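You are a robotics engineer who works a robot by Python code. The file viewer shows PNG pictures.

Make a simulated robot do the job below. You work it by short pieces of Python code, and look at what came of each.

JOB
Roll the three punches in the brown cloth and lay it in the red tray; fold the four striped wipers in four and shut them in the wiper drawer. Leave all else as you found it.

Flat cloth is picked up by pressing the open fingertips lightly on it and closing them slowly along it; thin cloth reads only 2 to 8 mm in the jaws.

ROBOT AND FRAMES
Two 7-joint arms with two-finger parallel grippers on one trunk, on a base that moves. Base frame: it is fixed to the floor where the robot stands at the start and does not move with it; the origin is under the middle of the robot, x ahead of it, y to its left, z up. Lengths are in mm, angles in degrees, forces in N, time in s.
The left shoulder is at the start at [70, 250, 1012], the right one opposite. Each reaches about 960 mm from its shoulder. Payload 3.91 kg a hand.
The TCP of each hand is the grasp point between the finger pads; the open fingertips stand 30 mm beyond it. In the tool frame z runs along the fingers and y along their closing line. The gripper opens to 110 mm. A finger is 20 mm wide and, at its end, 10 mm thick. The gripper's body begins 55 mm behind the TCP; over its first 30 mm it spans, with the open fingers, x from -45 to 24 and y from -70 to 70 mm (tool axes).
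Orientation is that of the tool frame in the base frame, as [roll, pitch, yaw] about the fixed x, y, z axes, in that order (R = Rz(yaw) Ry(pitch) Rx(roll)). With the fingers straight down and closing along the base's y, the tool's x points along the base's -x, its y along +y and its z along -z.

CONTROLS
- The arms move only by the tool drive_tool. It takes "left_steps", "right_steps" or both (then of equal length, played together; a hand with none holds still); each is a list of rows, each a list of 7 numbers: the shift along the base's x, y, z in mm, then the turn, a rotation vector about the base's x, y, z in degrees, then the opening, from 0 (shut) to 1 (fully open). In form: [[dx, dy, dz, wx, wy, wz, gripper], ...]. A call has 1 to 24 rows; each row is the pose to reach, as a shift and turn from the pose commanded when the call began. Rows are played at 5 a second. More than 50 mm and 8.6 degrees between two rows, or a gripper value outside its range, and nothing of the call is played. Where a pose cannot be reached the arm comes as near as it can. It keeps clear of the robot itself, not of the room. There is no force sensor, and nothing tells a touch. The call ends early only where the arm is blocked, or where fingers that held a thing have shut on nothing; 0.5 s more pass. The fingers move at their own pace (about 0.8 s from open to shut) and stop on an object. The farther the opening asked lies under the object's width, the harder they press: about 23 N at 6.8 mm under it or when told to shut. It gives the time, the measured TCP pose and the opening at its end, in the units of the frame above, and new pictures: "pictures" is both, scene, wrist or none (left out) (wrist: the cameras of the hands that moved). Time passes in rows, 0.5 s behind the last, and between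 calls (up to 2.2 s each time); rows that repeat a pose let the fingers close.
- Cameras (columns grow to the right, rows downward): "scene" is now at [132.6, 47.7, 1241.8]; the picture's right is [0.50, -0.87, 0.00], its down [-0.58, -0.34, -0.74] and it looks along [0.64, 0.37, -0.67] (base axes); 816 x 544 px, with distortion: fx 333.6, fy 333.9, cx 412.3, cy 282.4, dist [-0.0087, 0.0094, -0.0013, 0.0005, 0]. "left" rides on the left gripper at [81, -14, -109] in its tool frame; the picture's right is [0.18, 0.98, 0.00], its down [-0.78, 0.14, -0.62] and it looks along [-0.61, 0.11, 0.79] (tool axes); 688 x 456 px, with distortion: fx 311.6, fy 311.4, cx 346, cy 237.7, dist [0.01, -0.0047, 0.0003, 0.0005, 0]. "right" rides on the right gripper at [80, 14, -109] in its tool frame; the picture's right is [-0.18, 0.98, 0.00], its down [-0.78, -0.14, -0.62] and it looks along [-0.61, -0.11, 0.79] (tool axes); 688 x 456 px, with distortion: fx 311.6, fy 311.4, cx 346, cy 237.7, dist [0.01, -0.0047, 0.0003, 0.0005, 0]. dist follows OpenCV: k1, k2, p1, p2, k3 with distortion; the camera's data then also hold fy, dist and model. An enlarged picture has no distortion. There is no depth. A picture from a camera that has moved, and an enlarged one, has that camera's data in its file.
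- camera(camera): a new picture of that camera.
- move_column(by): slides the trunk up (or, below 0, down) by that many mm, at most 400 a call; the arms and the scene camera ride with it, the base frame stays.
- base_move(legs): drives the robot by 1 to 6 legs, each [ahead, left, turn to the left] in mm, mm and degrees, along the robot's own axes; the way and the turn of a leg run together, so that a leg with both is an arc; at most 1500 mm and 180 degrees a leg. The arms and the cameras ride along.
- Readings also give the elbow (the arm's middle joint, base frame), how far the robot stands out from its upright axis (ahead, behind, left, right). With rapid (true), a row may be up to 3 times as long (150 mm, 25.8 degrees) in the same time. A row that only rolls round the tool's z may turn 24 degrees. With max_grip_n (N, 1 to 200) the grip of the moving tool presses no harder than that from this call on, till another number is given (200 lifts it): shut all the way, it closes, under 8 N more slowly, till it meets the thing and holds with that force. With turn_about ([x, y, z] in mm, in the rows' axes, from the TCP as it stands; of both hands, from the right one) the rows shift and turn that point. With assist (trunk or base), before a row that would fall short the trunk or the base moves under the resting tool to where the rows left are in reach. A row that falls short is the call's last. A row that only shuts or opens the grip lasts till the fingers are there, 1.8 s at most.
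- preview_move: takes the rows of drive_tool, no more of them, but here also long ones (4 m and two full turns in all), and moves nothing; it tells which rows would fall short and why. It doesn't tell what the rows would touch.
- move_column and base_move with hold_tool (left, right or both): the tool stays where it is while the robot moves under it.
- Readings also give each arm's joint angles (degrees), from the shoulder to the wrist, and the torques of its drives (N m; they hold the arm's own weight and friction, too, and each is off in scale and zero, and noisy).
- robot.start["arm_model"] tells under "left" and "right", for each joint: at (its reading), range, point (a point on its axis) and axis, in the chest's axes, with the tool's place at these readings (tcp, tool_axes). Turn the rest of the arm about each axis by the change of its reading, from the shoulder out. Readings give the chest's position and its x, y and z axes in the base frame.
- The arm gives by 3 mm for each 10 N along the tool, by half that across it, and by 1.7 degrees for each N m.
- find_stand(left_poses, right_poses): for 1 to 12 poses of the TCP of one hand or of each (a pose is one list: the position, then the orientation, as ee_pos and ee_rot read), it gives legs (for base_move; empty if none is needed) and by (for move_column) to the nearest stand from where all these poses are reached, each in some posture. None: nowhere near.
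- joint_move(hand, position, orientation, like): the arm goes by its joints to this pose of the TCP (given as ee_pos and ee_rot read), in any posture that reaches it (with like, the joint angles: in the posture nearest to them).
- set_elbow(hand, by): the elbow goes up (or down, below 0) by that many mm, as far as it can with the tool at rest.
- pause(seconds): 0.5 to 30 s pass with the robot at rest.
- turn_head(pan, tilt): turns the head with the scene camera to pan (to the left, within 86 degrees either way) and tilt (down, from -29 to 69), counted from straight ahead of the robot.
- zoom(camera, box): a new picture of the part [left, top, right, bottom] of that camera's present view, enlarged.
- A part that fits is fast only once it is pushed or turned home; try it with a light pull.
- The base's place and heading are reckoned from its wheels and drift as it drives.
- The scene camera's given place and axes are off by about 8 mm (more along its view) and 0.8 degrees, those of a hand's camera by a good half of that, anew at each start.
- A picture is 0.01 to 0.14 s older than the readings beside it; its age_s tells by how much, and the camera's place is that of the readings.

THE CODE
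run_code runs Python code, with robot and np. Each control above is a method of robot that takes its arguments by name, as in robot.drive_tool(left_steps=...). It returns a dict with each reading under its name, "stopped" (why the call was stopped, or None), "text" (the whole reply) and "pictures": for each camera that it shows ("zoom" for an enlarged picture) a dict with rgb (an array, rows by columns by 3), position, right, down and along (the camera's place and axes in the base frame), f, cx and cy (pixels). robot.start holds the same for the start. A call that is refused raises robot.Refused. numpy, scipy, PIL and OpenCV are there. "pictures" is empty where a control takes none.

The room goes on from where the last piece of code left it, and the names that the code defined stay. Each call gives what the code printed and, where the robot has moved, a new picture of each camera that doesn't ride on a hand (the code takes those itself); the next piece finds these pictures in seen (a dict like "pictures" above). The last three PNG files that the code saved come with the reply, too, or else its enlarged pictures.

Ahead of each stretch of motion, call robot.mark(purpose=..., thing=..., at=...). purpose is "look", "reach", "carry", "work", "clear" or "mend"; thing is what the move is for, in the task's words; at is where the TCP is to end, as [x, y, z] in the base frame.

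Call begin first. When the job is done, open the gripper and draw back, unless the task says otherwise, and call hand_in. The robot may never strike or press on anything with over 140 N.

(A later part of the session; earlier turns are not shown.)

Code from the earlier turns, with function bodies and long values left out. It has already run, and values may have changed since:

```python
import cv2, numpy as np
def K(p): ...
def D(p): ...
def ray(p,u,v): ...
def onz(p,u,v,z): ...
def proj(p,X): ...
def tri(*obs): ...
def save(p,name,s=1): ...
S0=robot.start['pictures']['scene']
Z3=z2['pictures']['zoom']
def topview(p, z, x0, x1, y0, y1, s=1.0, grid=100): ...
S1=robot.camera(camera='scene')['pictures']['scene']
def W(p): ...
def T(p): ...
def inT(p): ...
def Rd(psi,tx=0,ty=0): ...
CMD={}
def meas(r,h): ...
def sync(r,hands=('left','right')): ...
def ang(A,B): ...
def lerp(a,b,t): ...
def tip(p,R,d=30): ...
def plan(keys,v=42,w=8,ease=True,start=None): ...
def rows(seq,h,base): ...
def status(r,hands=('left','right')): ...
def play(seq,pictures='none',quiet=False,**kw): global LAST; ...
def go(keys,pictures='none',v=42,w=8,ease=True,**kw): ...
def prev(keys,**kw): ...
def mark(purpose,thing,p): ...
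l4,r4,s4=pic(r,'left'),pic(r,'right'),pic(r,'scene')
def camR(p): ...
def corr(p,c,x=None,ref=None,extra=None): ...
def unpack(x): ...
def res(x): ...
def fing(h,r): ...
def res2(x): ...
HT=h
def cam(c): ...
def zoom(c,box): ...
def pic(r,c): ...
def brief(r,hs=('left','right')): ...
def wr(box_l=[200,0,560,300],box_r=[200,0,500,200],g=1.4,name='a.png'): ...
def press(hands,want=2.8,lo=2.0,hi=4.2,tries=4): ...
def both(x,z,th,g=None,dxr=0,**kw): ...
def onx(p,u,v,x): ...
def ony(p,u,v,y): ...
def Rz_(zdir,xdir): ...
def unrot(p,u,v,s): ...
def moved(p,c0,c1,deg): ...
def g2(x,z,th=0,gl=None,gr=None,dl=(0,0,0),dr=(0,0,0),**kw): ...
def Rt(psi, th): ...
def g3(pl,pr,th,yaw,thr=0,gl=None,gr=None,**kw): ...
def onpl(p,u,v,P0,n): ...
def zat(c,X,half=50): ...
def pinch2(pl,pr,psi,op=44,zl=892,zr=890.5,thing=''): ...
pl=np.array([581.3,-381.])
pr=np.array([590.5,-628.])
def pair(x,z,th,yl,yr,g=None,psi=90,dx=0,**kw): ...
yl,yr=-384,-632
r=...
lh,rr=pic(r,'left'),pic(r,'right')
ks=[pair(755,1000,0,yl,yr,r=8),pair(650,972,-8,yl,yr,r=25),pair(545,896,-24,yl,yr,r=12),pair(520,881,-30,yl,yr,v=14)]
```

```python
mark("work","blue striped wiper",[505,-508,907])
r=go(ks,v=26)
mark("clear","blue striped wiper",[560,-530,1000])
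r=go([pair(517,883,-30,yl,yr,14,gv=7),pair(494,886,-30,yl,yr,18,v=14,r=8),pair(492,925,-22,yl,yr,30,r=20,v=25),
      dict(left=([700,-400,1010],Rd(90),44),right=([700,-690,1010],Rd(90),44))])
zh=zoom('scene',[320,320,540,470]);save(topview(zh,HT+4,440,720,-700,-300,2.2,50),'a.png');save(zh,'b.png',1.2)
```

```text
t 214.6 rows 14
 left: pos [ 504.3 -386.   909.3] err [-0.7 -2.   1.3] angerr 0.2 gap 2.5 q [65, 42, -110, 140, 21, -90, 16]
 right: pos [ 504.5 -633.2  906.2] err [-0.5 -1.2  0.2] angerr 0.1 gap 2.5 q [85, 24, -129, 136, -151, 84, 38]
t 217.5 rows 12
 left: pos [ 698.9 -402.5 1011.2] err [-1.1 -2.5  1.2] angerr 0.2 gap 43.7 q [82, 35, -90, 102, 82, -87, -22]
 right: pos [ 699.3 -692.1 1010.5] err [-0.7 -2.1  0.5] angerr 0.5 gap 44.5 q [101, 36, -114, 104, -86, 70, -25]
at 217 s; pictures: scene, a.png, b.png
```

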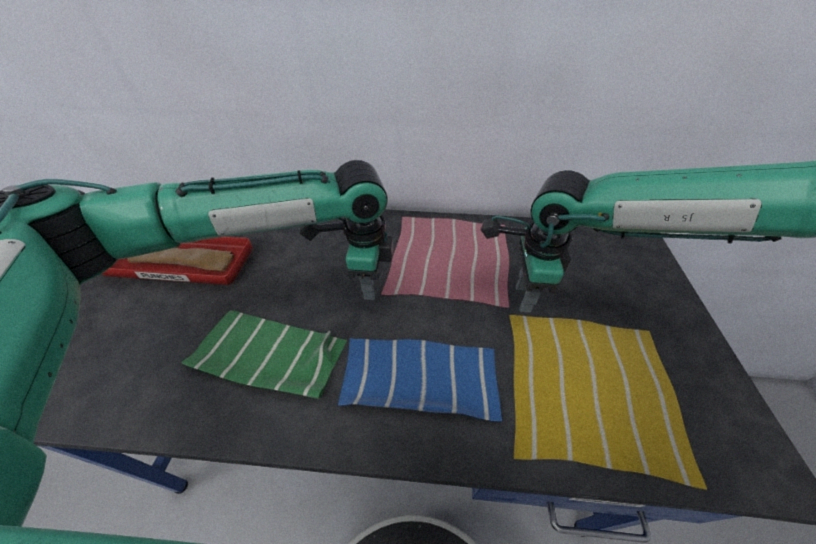

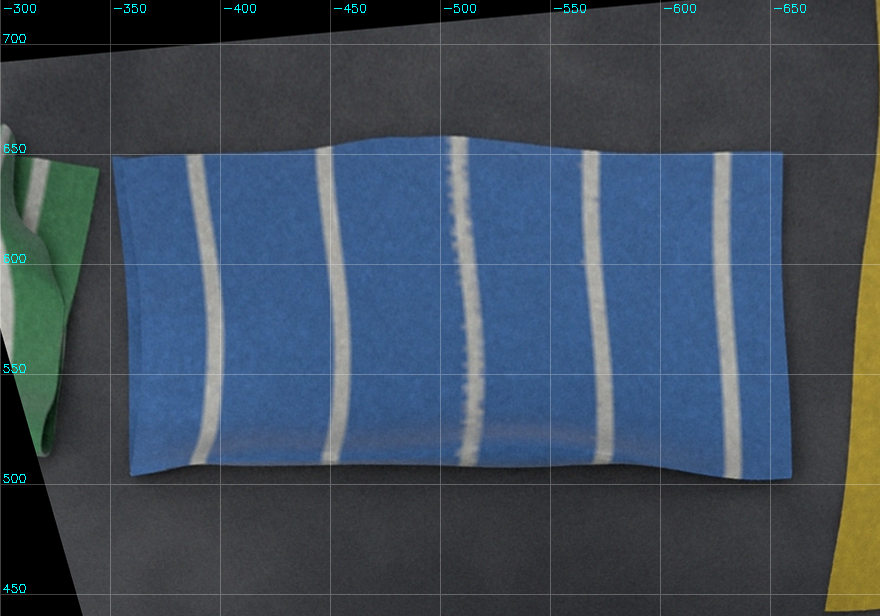

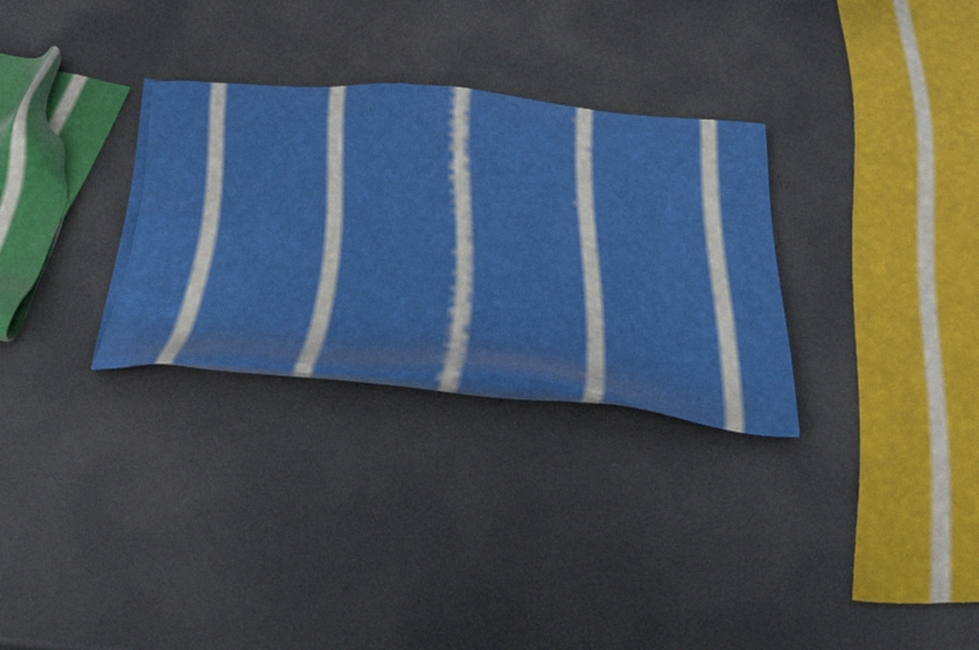

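```python
mark("reach","pink striped wiper",[925,-558,965])
ks=[dict(left=([930,-434,965],Rd(87.5),44),right=([920,-686,965],Rd(87.5),44))];prev(ks+[dict(left=([930,-434,892],),right=([920,-686,890],))])
r=go(ks,pictures='wrist')
lh,rr=pic(r,'left'),pic(r,'right')
save(np.hstack([topview(lh,HT+1.5,740,1120,-600,-340,2,50),topview(rr,HT+1.5,740,1120,-780,-520,2,50)]),'a.png')
```

```text
9 rows: every row is in reach
t 220.0 rows 7
 left: pos [ 929.3 -435.9  965.5] err [-0.7 -1.9  0.5] angerr 0.3 gap 43.7 q [81, 4, -88, 34, 84, -83, -63]
 right: pos [ 920.5 -688.   964.5] err [ 0.5 -2.  -0.5] angerr 0.2 gap 44.5 q [88, 12, -109, 43, -77, 75, -58]
at 220 s; pictures: scene, a.png
```

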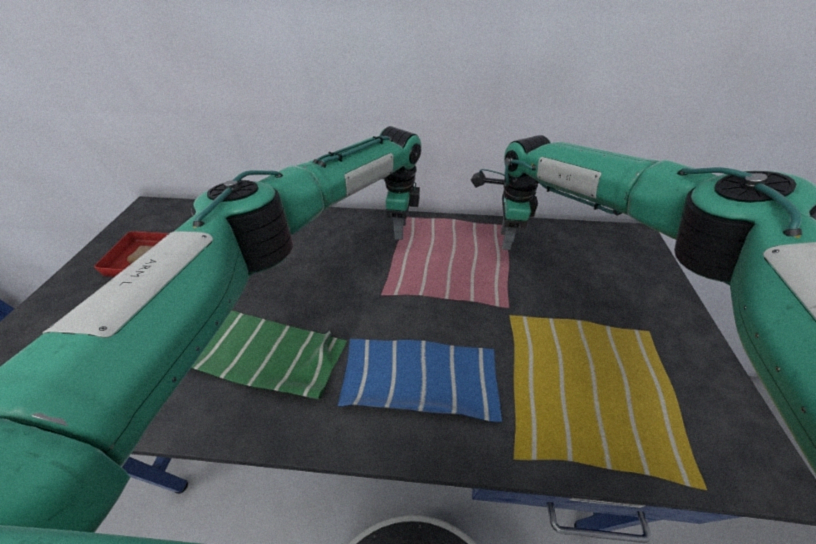

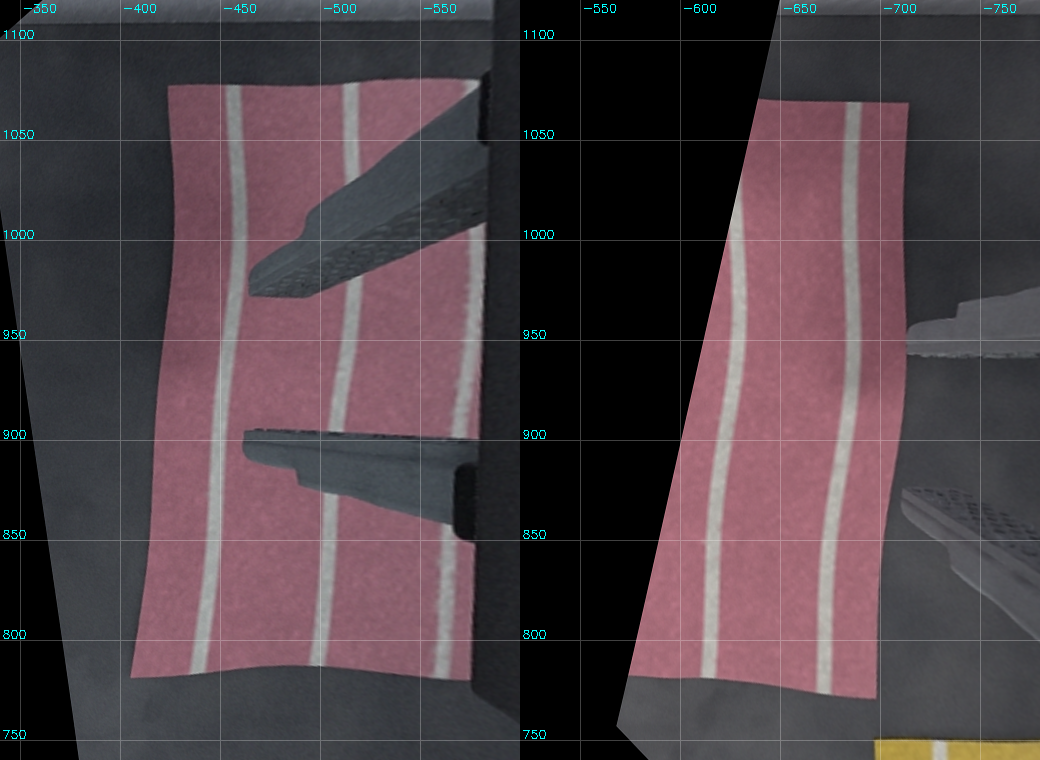

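```python
r=pinch2(np.array([930.,-441.]),np.array([920.8,-686.]),87.5,thing="pink striped wiper")
a,b=wr([230,100,490,300],[210,90,470,290],1.2)
assert min(r['left_finger_gap'],r['right_finger_gap'])>1.5
yl,yr=-412,-658
mark("work","pink striped wiper",[935,-535,1045])
r=go([pair(925,985,0,-441,-686.5,0,87.5,-4.6,v=26,r=25),pair(935,1018,0,yl,yr,v=20)],v=30,pictures='wrist')
lh,rr=pic(r,'left'),pic(r,'right');save(np.hstack([lh['rgb'],rr['rgb']]),'b.png',1.2);save(zoom('scene',[350,170,550,300]),'c.png')
```

```text
left err [ 0.9 -2.8  3.2] z 893.9 tq [36.57, -1.14, -0.74, 2.87] gap 43.7
right err [ 0.8 -2.1  3.8] z 894.3 tq [22.37, 0.97, 4.88, -0.17] gap 44.4
left err [ 1.8 -3.4  3. ] z 893.7 tq [36.9, 0.32, -1.33, 1.7] gap 2.5
right err [ 1.2 -1.7  3.7] z 894.2 tq [22.97, 2.06, 4.45, -0.5] gap 5.5
t 231.4 rows 8
 left: pos [ 934.2 -414.4 1050.2] err [-0.8 -2.4  1.2] angerr 0.2 gap 2.5 q [87, 8, -88, 38, 86, -88, -60]
 right: pos [ 935.5 -659.8 1047.2] err [ 0.5 -1.8  0.2] angerr 0.2 gap 2.5 q [93, 8, -107, 38, -75, 82, -62]
at 233 s; pictures: scene, a.png, b.png, c.png
```

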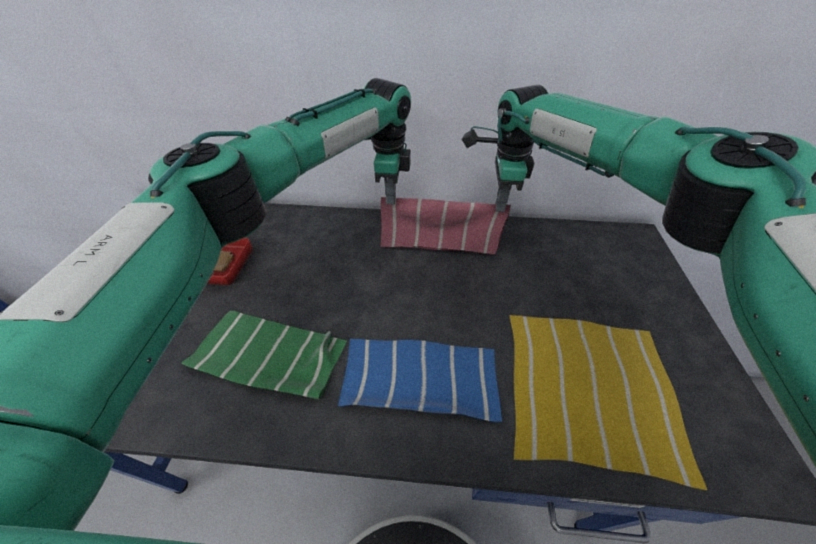

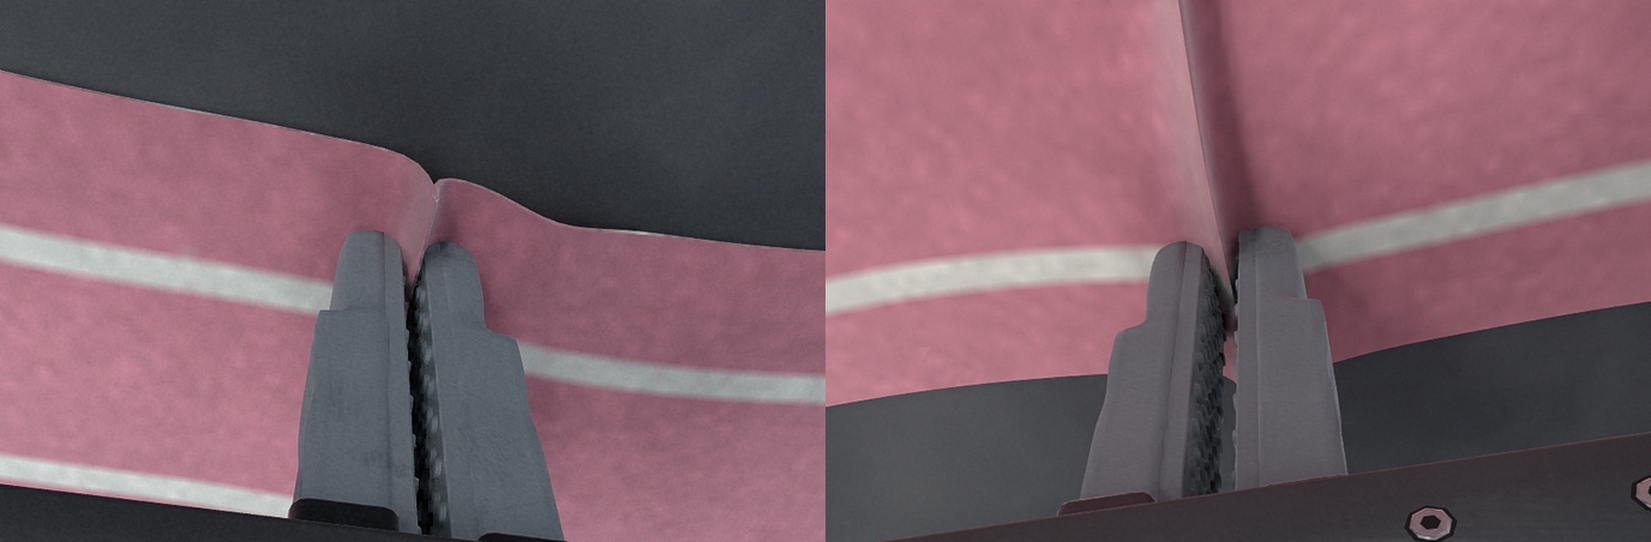

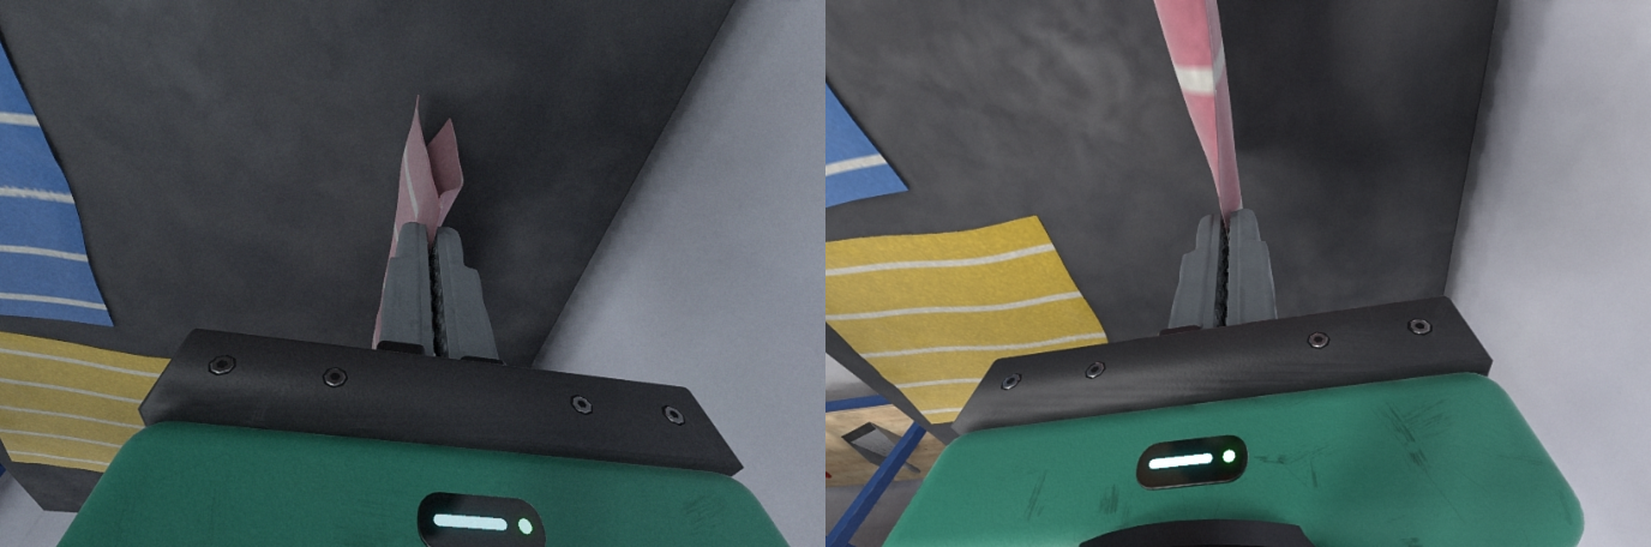

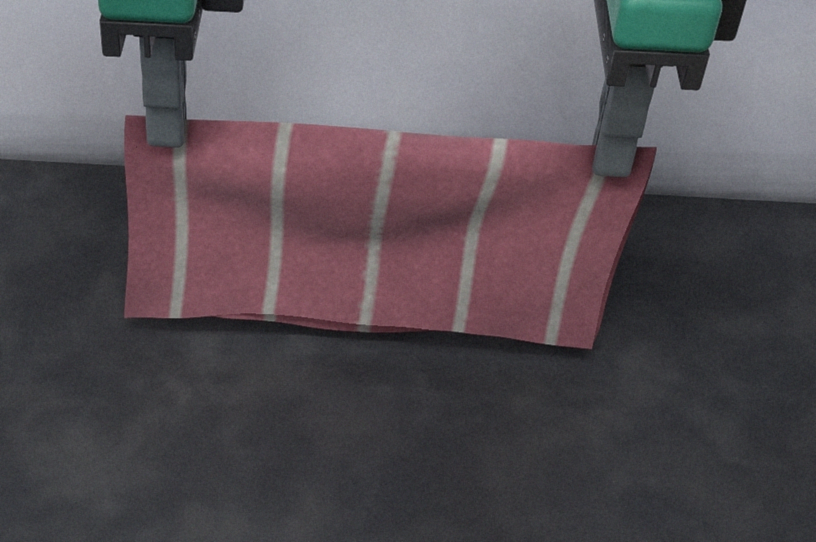

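```python
yl,yr=-410,-659
mark("work","pink striped wiper",[680,-535,907])
r=go([pair(922,1000,0,yl,yr,r=8),pair(822,972,-8,yl,yr,r=25),pair(719,896,-24,yl,yr,r=12),pair(694,881,-30,yl,yr,v=14)],v=26)
mark("clear","pink striped wiper",[740,-535,1000])
r=go([pair(691,883,-30,yl,yr,14,gv=7),pair(668,886,-30,yl,yr,18,v=14,r=8),pair(668,925,-20,yl,yr,30,r=20,v=25),
      dict(left=([748,-410,985],Rd(90),44),right=([740,-664,985],Rd(90),44))])
mark("reach","yellow striped wiper",[588,-838,985])
r=robot.base_move(legs=[[-157,-302,-0.3]]);LAST=r;sync(r);status(r);print(T([*r['robot x, y, heading'][:2],0]),r['robot x, y, heading'][2],r['stopped'])
sg=cam('scene');save(topview(sg,HT+1.5,350,900,-1150,0,1,100),'a.png')
lh,rr=cam('left'),cam('right')
save(np.hstack([topview(lh,HT+1.5,400,780,-880,-620,2,50),topview(rr,HT+1.5,400,780,-1060,-800,2,50)]),'b.png')
save(zoom('scene',[300,390,560,540]),'c.png',1.3)
```

```text
t 236.4 rows 14
 left: pos [ 678.  -412.4  908.8] err [-1.  -2.4  0.8] angerr 0.2 gap 2.5 q [73, 36, -102, 115, 36, -75, 1]
 right: pos [ 679.  -660.4  906.5] err [-0.  -1.4  0.5] angerr 0.5 gap 2.5 q [91, 31, -125, 115, -139, 62, 15]
t 239.4 rows 9
 left: pos [ 747.8 -412.8  985.6] err [-0.2 -2.8  0.6] angerr 0.1 gap 43.8 q [81, 30, -91, 91, 82, -84, -28]
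 right: pos [ 740.  -665.7  984.9] err [-0.  -1.7 -0.1] angerr 0.1 gap 44.5 q [99, 29, -117, 94, -83, 67, -28]
 left: pos [ 591.  -723.1  986.1] err [0. 0. 0.] angerr 0.0 gap 43.8 q [81, 30, -91, 91, 82, -84, -28]
 right: pos [ 579.3 -976.1  985.3] err [0. 0. 0.] angerr 0.0 gap 44.5 q [99, 29, -117, 94, -83, 67, -28]
[ -31.7 -831.2    0. ] 13.2 None
at 242 s; pictures: scene, a.png, b.png, c.png
```

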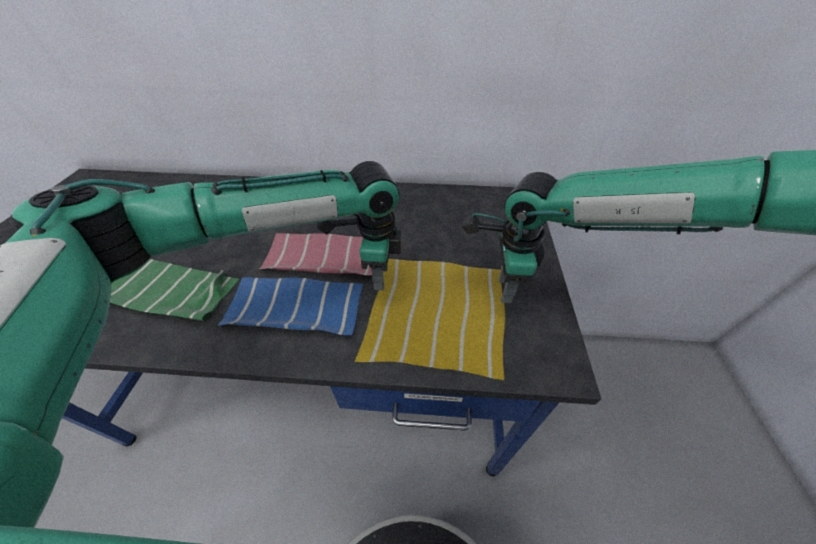

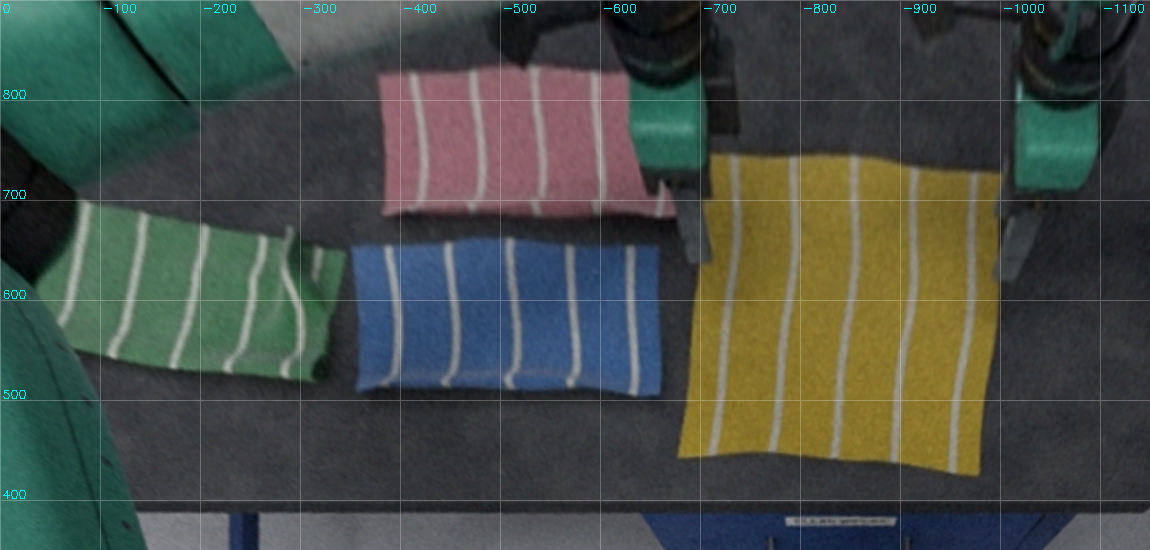

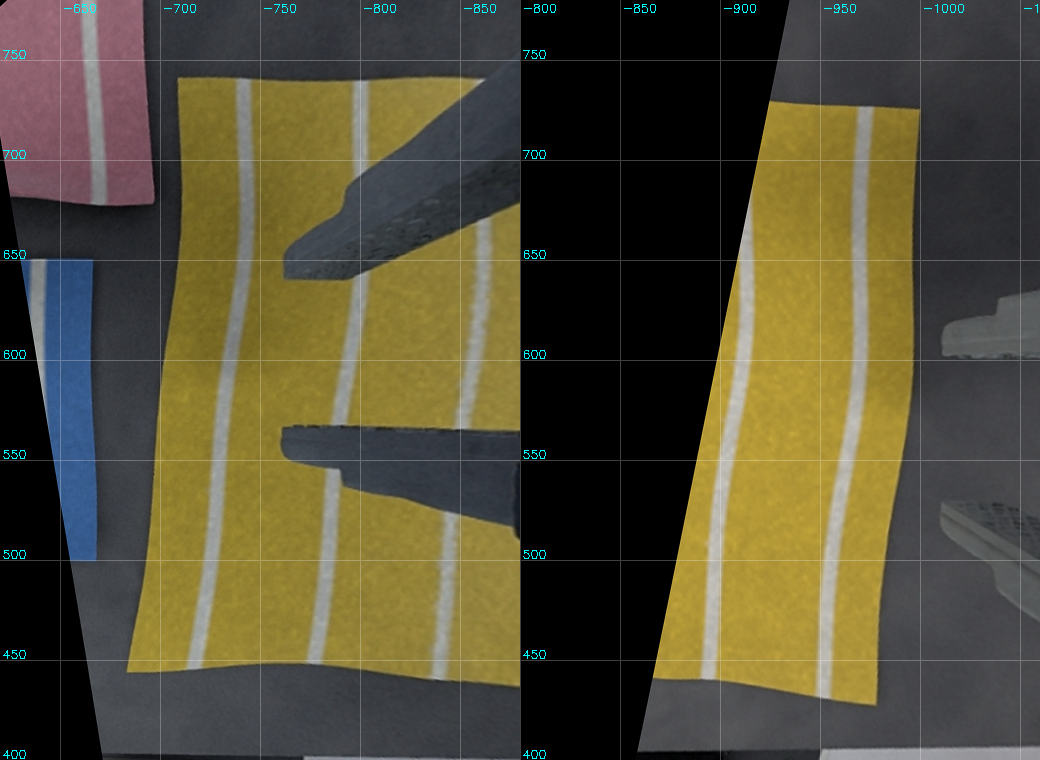

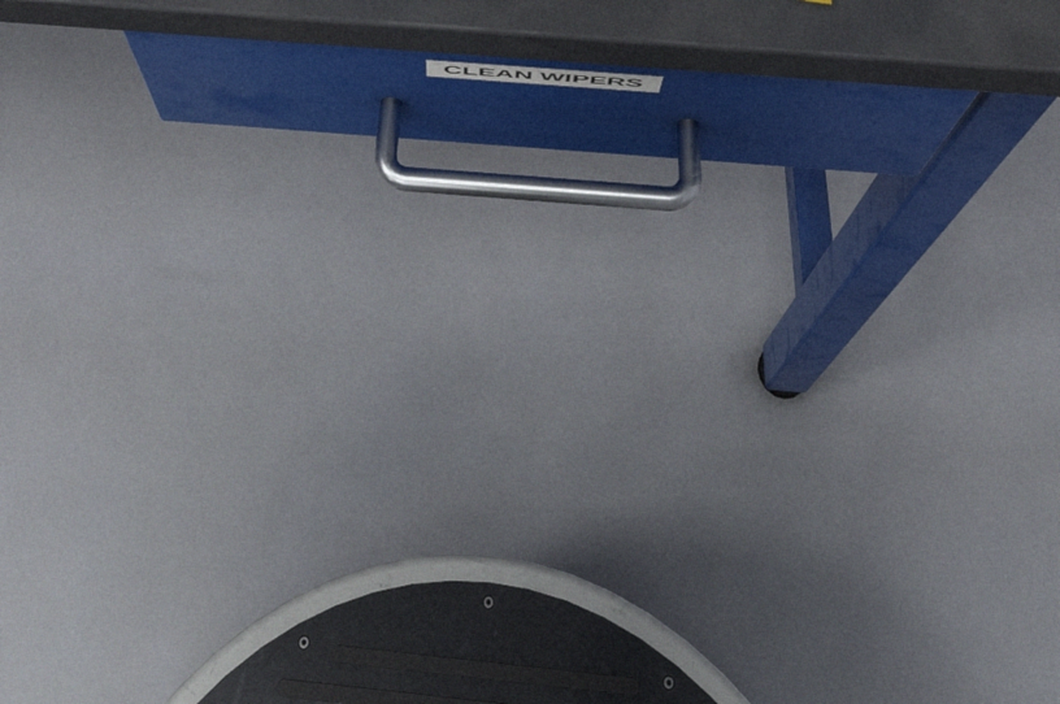

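```python
r=pinch2(np.array([591.8,-722.]),np.array([578.5,-970.]),86.5,thing="yellow striped wiper")
assert min(r['left_finger_gap'],r['right_finger_gap'])>1.5
yl,yr=-730,-980.5
mark("work","yellow striped wiper",[760,-855,1045])
r=go([pair(585,985,0,-722,-970.5,0,86.5,-6.6,v=26,r=35),pair(640,1030,0,yl,yr,r=25),pair(765,1015,0,yl,yr)],v=30,pictures='wrist')
lh,rr=pic(r,'left'),pic(r,'right');save(np.hstack([lh['rgb'],rr['rgb']]),'b.png',1.2);save(zoom('scene',[350,160,550,290]),'c.png')
```

```text
left err [0.3 1.  3.4] z 895.4 tq [27.84, 0.61, 2.18, 3.57] gap 43.7
right err [0.4 1.3 3.6] z 894.1 tq [18.67, 0.91, 7.38, 0.77] gap 44.5
left err [1.  0.9 3.6] z 895.6 tq [28.75, 2.18, 2.19, 2.94] gap 5.5
right err [0.6 1.3 3.6] z 894.1 tq [19.01, 1.83, 6.5, 0.34] gap 2.5
t 254.4 rows 13
 left: pos [ 766.6 -729.7 1045.4] err [ 1.6  0.3 -0.6] angerr 0.4 gap 2.5 q [86, 10, -87, 44, 86, -88, -56]
 right: pos [ 765.7 -979.4 1043.4] err [ 0.7  1.1 -0.6] angerr 0.4 gap 2.5 q [94, 11, -110, 44, -73, 80, -60]
at 257 s; pictures: scene, b.png, c.png
```

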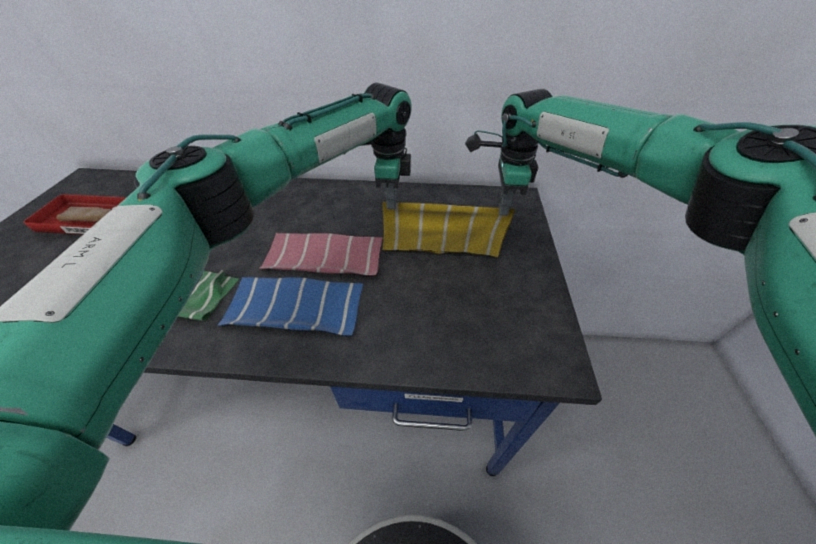

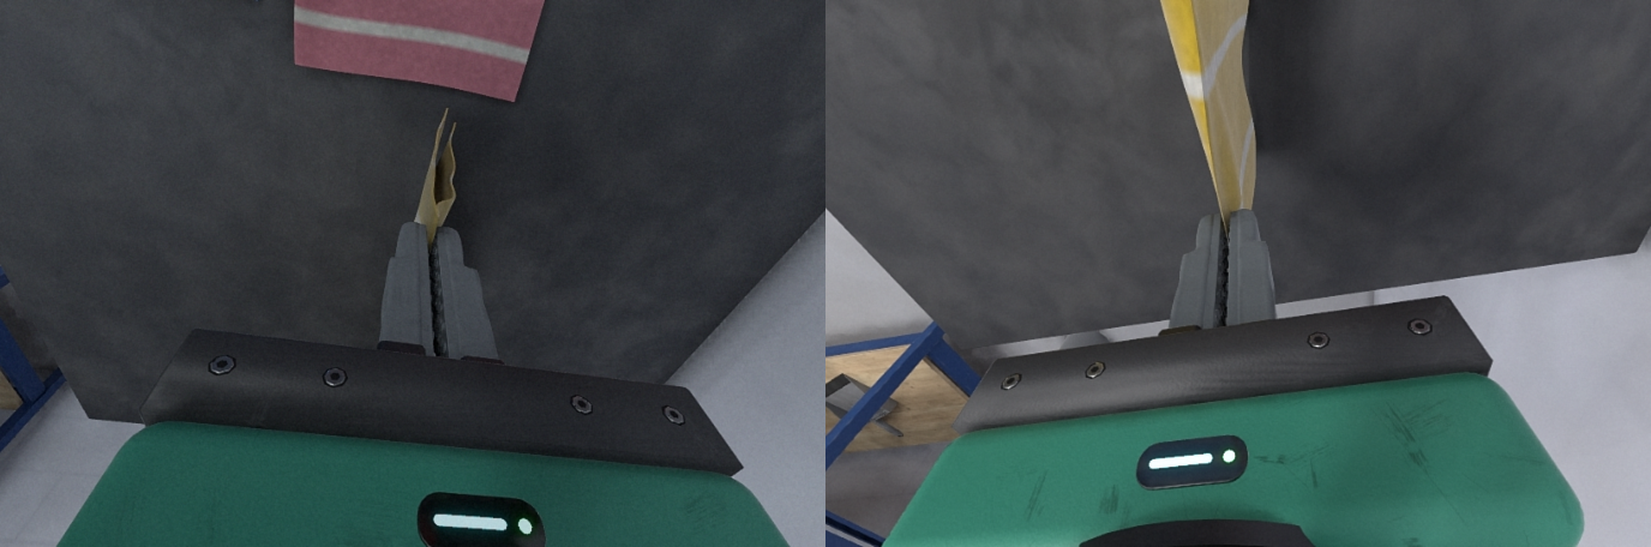

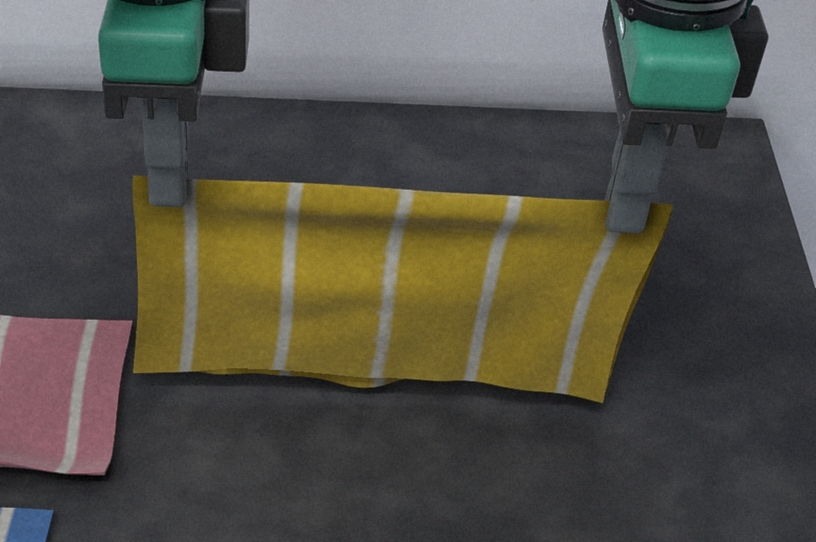

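```python
mark("work","yellow striped wiper",[495,-855,907])
r=go([pair(745,1000,0,yl,yr,r=8),pair(640,972,-8,yl,yr,r=25),pair(535,896,-24,yl,yr,r=12),pair(510,881,-30,yl,yr,v=14)],v=26)
mark("clear","yellow striped wiper",[440,-855,980])
r=go([pair(507,883,-30,yl,yr,14,gv=7),pair(484,886,-30,yl,yr,18,v=14,r=8),pair(478,925,-24,yl,yr,30,r=20,v=25),
      dict(left=([520,-560,1010],Rd(130),44),right=([330,-1000,960],Rt(90,-20),44))],pictures='wrist')
rr=pic(r,'right');save(rr,'b.png',1.3)
zd=zoom('scene',[300,370,580,500]);save(zd,'a.png',1.3)
sg=cam('scene');save(topview(sg,HT+3,350,900,-1150,0,1,100),'c.png')
s0=corr(inT(S0),'scene');s1=corr(inT(S1),'scene');z3=corr(inT(Z3),'scene')
```

```text
t 260.3 rows 14
 left: pos [ 495.4 -728.9  907.5] err [ 0.4  1.1 -0.5] angerr 0.1 gap 2.4 q [73, 35, -104, 118, 34, -78, 6]
 right: pos [ 494.9 -979.5  905.4] err [-0.1  1.  -0.6] angerr 0.3 gap 2.4 q [92, 33, -127, 119, -142, 63, 18]
t 263.3 rows 12
 left: pos [ 520.5 -558.7 1009.7] err [ 0.5  1.3 -0.3] angerr 0.3 gap 42.8 q [79, 56, -88, 110, 82, -86, 5]
 right: pos [ 332.  -998.4  959.2] err [ 2.   1.6 -0.8] angerr 0.2 gap 44.5 q [94, 40, -126, 144, -136, 76, 24]
at 263 s; pictures: scene, b.png, a.png, c.png
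```

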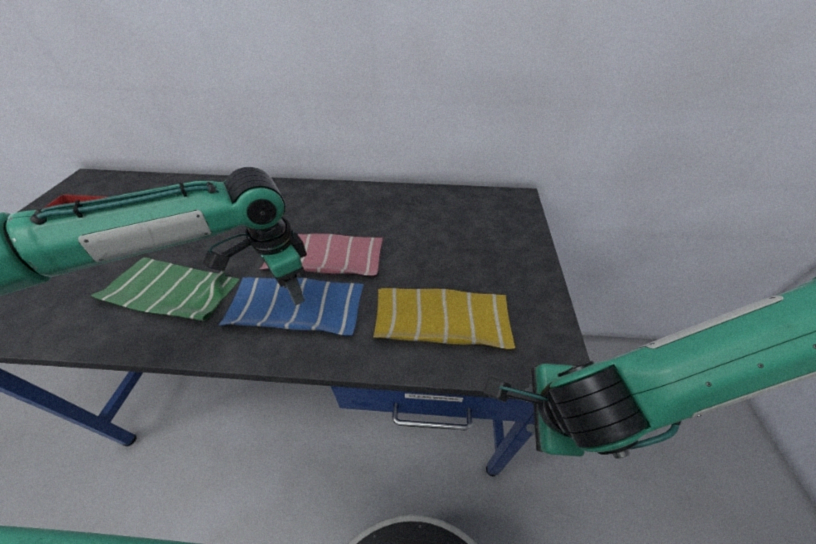

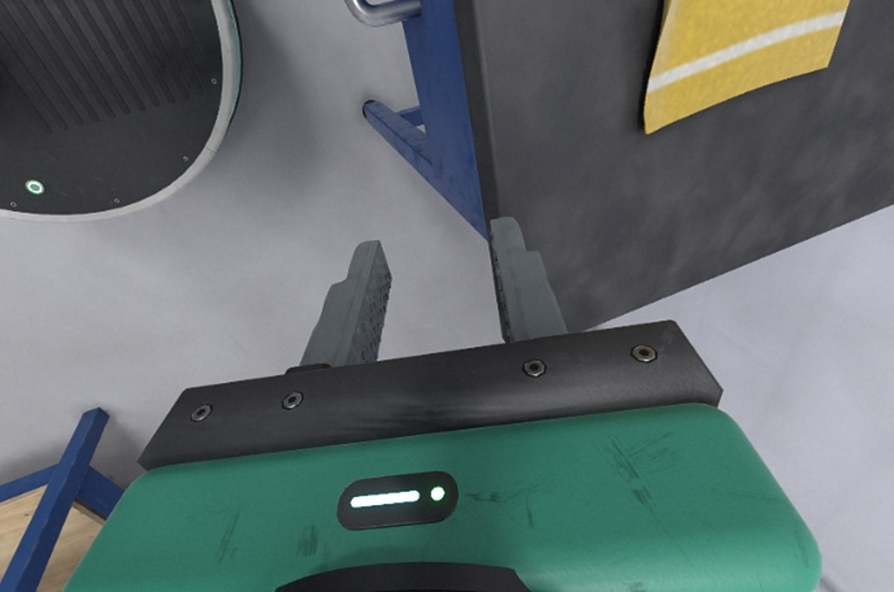

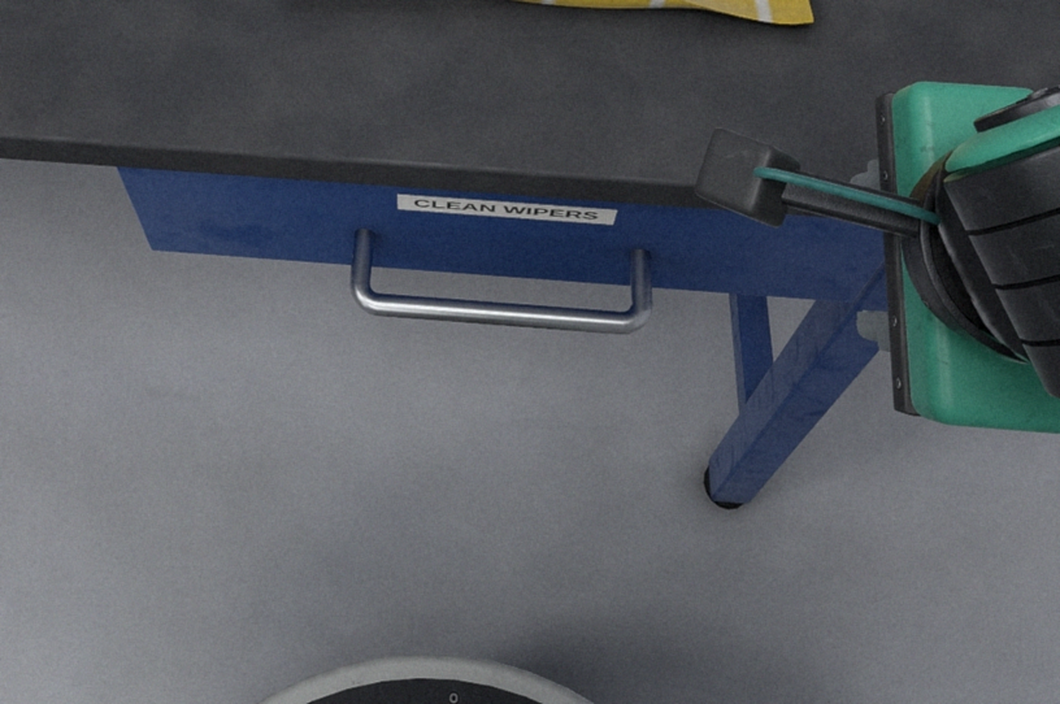

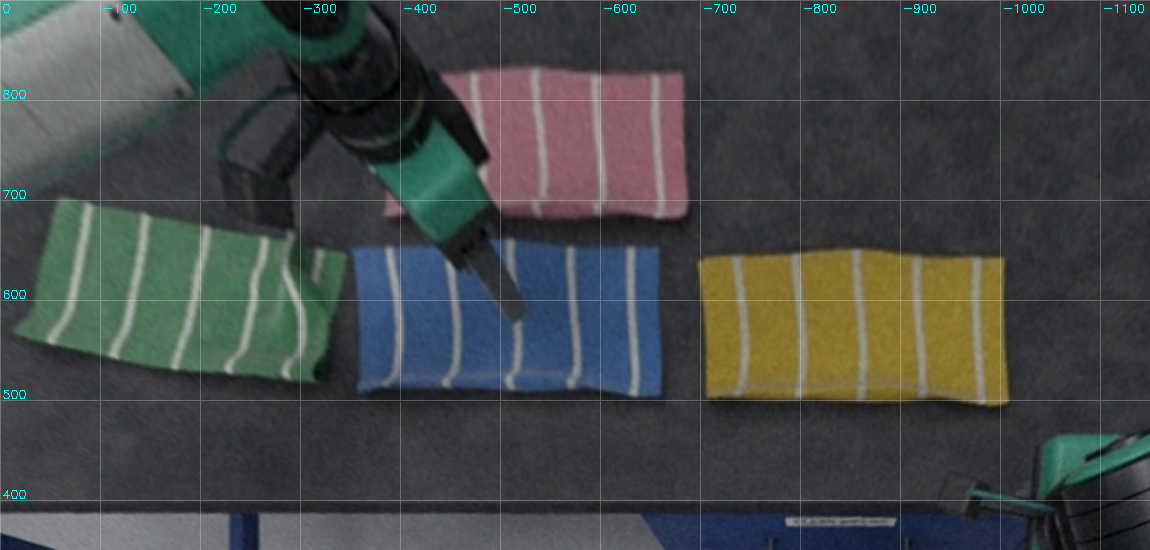

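```python
f=1/1.3
print('rbase',tri((zd,640*f,253*f),(rr,418*f,5*f)),tri((zd,640*f,253*f),(z3,440,443)))
print('rbend',tri((zd,637*f,320*f),(rr,365*f,14*f)),tri((zd,637*f,320*f),(z3,433,472)))
print('lbase',tri((zd,365*f,233*f),(z3,274,414)),'lbend',tri((zd,366*f,302*f),(z3,266,440)))
print('front bl',tri((zd,151*f,249*f),(z3,154,432)),'label tr',tri((zd,617*f,209*f),(z3,424,391)))
print('front tl',onx(z3,131,329,412), 'table edge',onz(zd,100*f,143*f,HT),onz(zd,680*f,183*f,HT),onz(rr,478*f,50*f,HT),onz(rr,497*f,200*f,HT))
print('front br',onx(zd,843*f,301*f,412))
```

```text
rbase (array([ 398.1, -920.5,  769.6]), [0.46951905579767556, 0.46951905579776226]) (array([ 397. , -918.1,  767.6]), [3.1463552738422402, 3.1463552738422043])
rbend (array([ 366.9, -919.3,  753.2]), [0.9087892969995249, 0.9087892969995961]) (array([ 362.4, -917.5,  763.4]), [1.147160960818166, 1.1471609608180506])
lbase (array([ 398. , -761.7,  764.7]), [2.8307716993673915, 2.8307716993674603]) lbend (array([ 359.6, -767.5,  766.5]), [1.6450126397241716, 1.6450126397242444])
front bl (array([ 400.1, -627.3,  709.1]), [2.557838576790605, 2.5578385767909766]) label tr (array([ 400. , -900. ,  819.4]), [2.630000702876024, 2.630000702876002])
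front tl [ 412.  -618.1  822.4] table edge [ 398.7 -628.8  862.5] [ 399.  -929.5  862.5] [ 396.7 -941.2  862.5] [  397.4 -1017.4   862.5]
front br [  412.  -1058.    679.2]
at 263 s; pictures: none, as the robot has not moved
```

```python
HB=np.array([362.,-842,764])
Rh=Rt(90,-40);zh_=Rh[:,2];print(zh_)
def hp(d,back=0,R=None):
    R=Rh if R is None else R
    return HB+[-d,0,0]+R[:,2]*(12-30-back)
ks=[dict(right=(hp(0,75),Rh,44),r=20),dict(right=(hp(0),Rh,44)),dict(right=(hp(270),Rh,0))]
prev(ks)
print(onz(l4,127/1.2,95/1.2,250),onz(l4,135/1.2,178/1.2,250),onz(l4,265/1.2,160/1.2,250))
```

```text
[ 0.6 -0.  -0.8]
14 rows: right hand would fall short: row 13, 14 (row 13: joint 3, 5, 6 at its end (1 is at the shoulder); short by 18.0 mm and 0.0 degrees; the last pose is in reach with the trunk moved by -100.0 mm; with assist the robot looks for a place from which the rows are in reach)
[-54.4  65.1 250. ] [ -67.2 -125.8  250. ] [227.6   6.2 250. ]
at 263 s; pictures: scene
```

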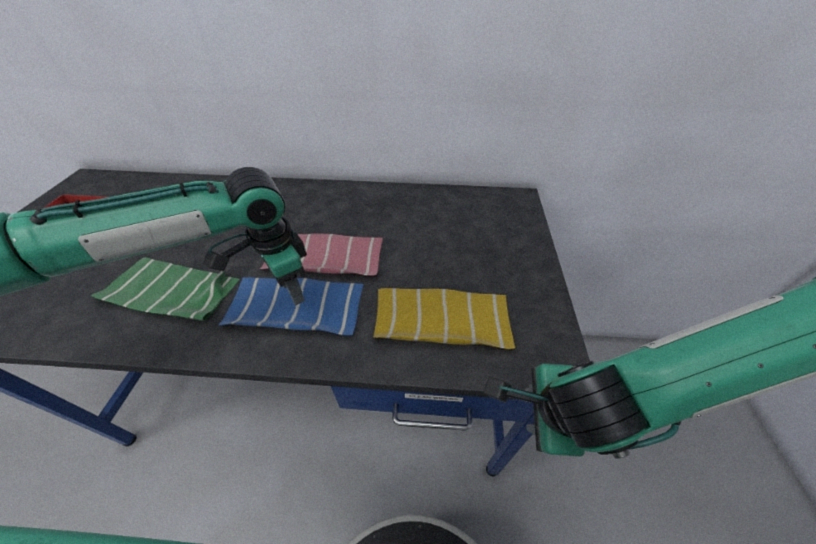

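```python
Rh=Rt(90,-33);Re=Rt(90,-18)
prev([dict(right=(hp(0,75),Rh,40),r=20),dict(right=(hp(0),Rh,40)),dict(right=(hp(100,0,Rt(90,-24)),Rt(90,-24),0)),dict(right=(hp(280,0,Re),Re,0))])
```

```text
14 rows: every row is in reach
at 263 s; pictures: scene
```

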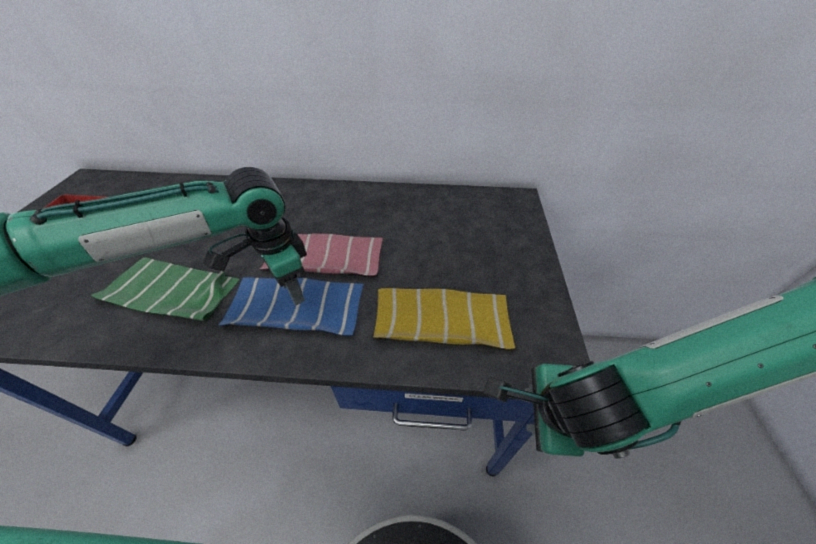

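```python
mark("reach","wiper drawer handle",hp(0))
r=go([dict(right=([310,-900,905],Rt(90,-28),36),r=30),dict(right=(hp(0,50),Rh,36))],pictures='wrist')
rr2=pic(r,'right');zr2=zoom('right',[200,0,520,300]);save(zr2,'a.png',1.5)
```

```text
t 265.1 rows 6
 right: pos [ 324.7 -840.7  821. ] err [-0.3  1.3 -0. ] angerr 0.2 gap 36.5 q [71, 7, -128, 120, -156, 90, 42]
at 265 s; pictures: scene, a.png
```

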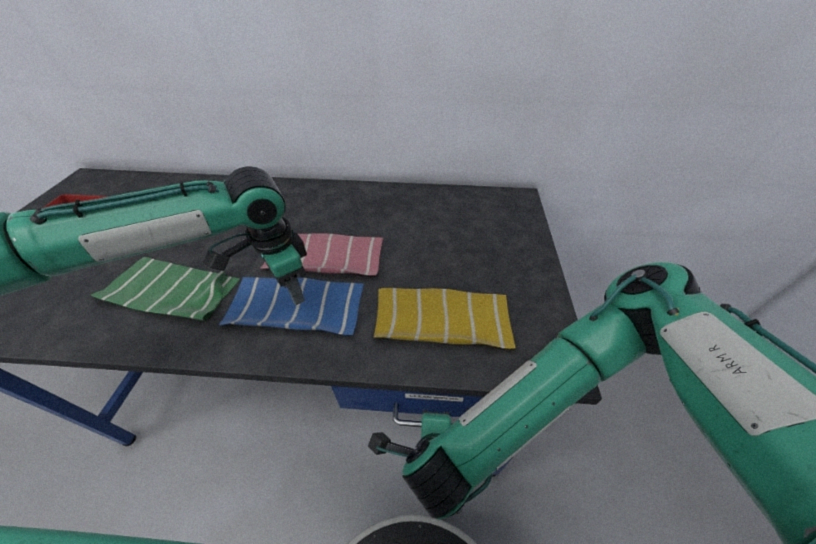

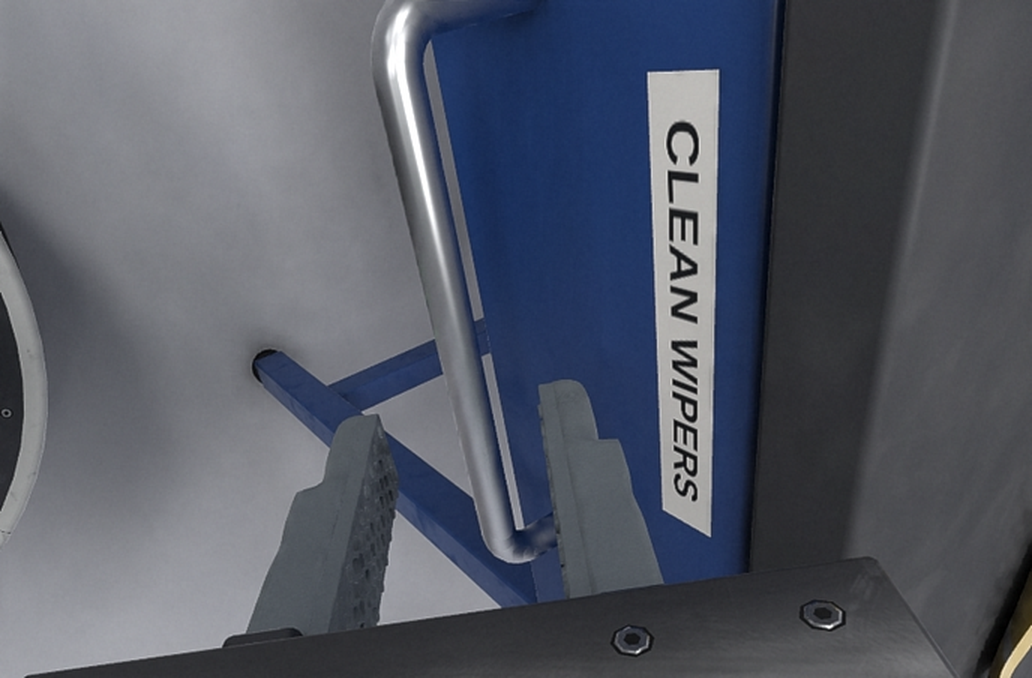

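```python
f=1/1.5;g_=1/1.3
print(tri((zr2,403*f,25*f),(zd,366*g_,302*g_)),tri((zr2,508*f,548*f),(zd,637*g_,320*g_),(rr,365*g_,14*g_)))
print('label',tri((zr2,719*f,70*f),(zd,397*g_,195*g_)),tri((zr2,711*f,536*f),(zd,617*g_,209*g_)))
p,R=meas(LAST,'right')
for zz_ in(758,764,770):
    X=onz(zr2,*np.array([447,300])*f,zz_);print(X,R.T@(X-p))
```

```text
(array([ 366.4, -765.6,  753. ]), [2.536084315059353, 2.536084315059078]) (array([ 368. , -919.5,  749.3]), [0.20839545184820138, 1.0771076750996267, 0.9021841871146661])
label (array([ 404.5, -782.1,  810.5]), [0.9520029955525888, 0.9520029955525644]) (array([ 406.6, -903.4,  808.2]), [0.6438372052405886, 0.6438372052404081])
[ 361.3 -823.2  758. ] [17.7 -3.5 72.8]
[ 358.4 -820.9  764. ] [20.  -2.7 66.1]
[ 355.4 -818.7  770. ] [22.2 -1.9 59.4]
at 265 s; pictures: none, as the robot has not moved
```

```python
HB=np.array([364.5,-842,754])
mark("reach","wiper drawer handle",hp(0,-3))
r=go([dict(right=(hp(0,-3),Rh,34),v=22)])
r=go([dict(right=(None,None,0),gv=10)],ease=False);brief(r,['right'])
mark("work","wiper drawer",hp(200,-3))
r=go([dict(right=(hp(30,-3),Rh,0),v=12)],ease=False);brief(r,['right'])
assert np.linalg.norm(meas(r,'right')[0]-CMD['right'][0])<9
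Rm=Rt(90,-23)
r=go([dict(right=(hp(200,-3,Rm),Rm,0),v=24)]);brief(r,['right'])
```

```text
t 266.3 rows 4
 right: pos [ 356.1 -840.9  766.1] err [-0.2  1.1 -0.5] angerr 0.4 gap 33.5 q [68, 8, -130, 111, -159, 82, 40]
t 267.9 rows 4
 right: pos [ 357.3 -840.2  767.3] err [1.  1.8 0.7] angerr 0.1 gap 11.9 q [68, 7, -131, 111, -159, 81, 40]
right err [1.  1.8 0.7] z 767.3 tq [14.16, 0.2, 5.89, 6.18] gap 11.9
t 269.0 rows 3
 right: pos [ 327.5 -840.2  767.3] err [1.1 1.8 0.7] angerr 0.1 gap 11.8 q [66, 7, -132, 113, -160, 86, 42]
right err [1.1 1.8 0.7] z 767.3 tq [12.45, -1.07, 6.01, 6.85] gap 11.8
t 271.0 rows 8
 right: pos [ 159.5 -839.6  768.6] err [0.8 2.4 0.8] angerr 0.4 gap 11.9 q [53, 2, -134, 122, -160, 98, 50]
right err [0.8 2.4 0.8] z 768.6 tq [8.26, -1.01, 4.47, 8.26] gap 11.9
at 271 s; pictures: scene
```

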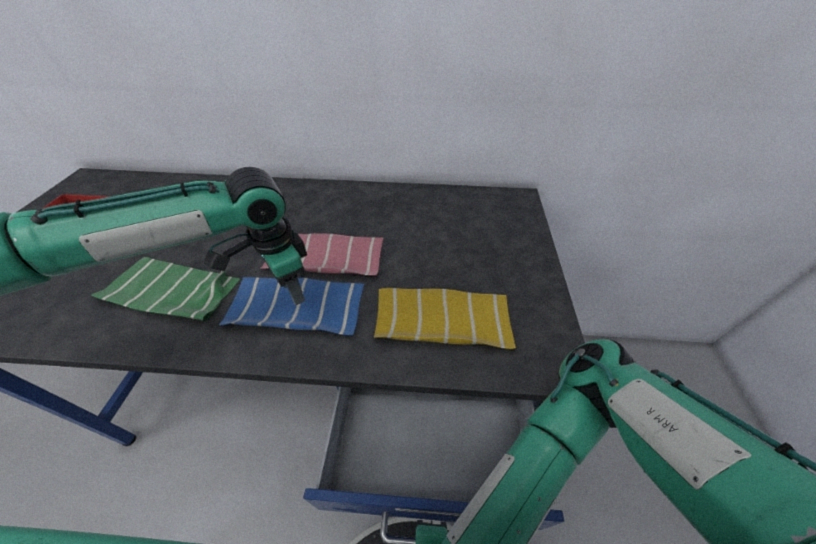

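```python
mark("work","wiper drawer",hp(270,-3))
for d,th in((235,-20),(270,-17)):
    Rm=Rt(90,th);r=go([dict(right=(hp(d,-3,Rm),Rm,0),v=10)],ease=False,quiet=True);brief(r,['right'])
    DOUT=d
    if meas(r,'right')[0][0]-CMD['right'][0][0]>3: break
print(DOUT)
```

```text
right err [1.3 2.4 0.7] z 768.8 tq [6.57, -1.3, 4.01, 8.51] gap 11.9
right err [1.1 2.3 0.8] z 769.1 tq [5.03, -2.01, 3.86, 8.83] gap 11.8
270
at 273 s; pictures: scene
```

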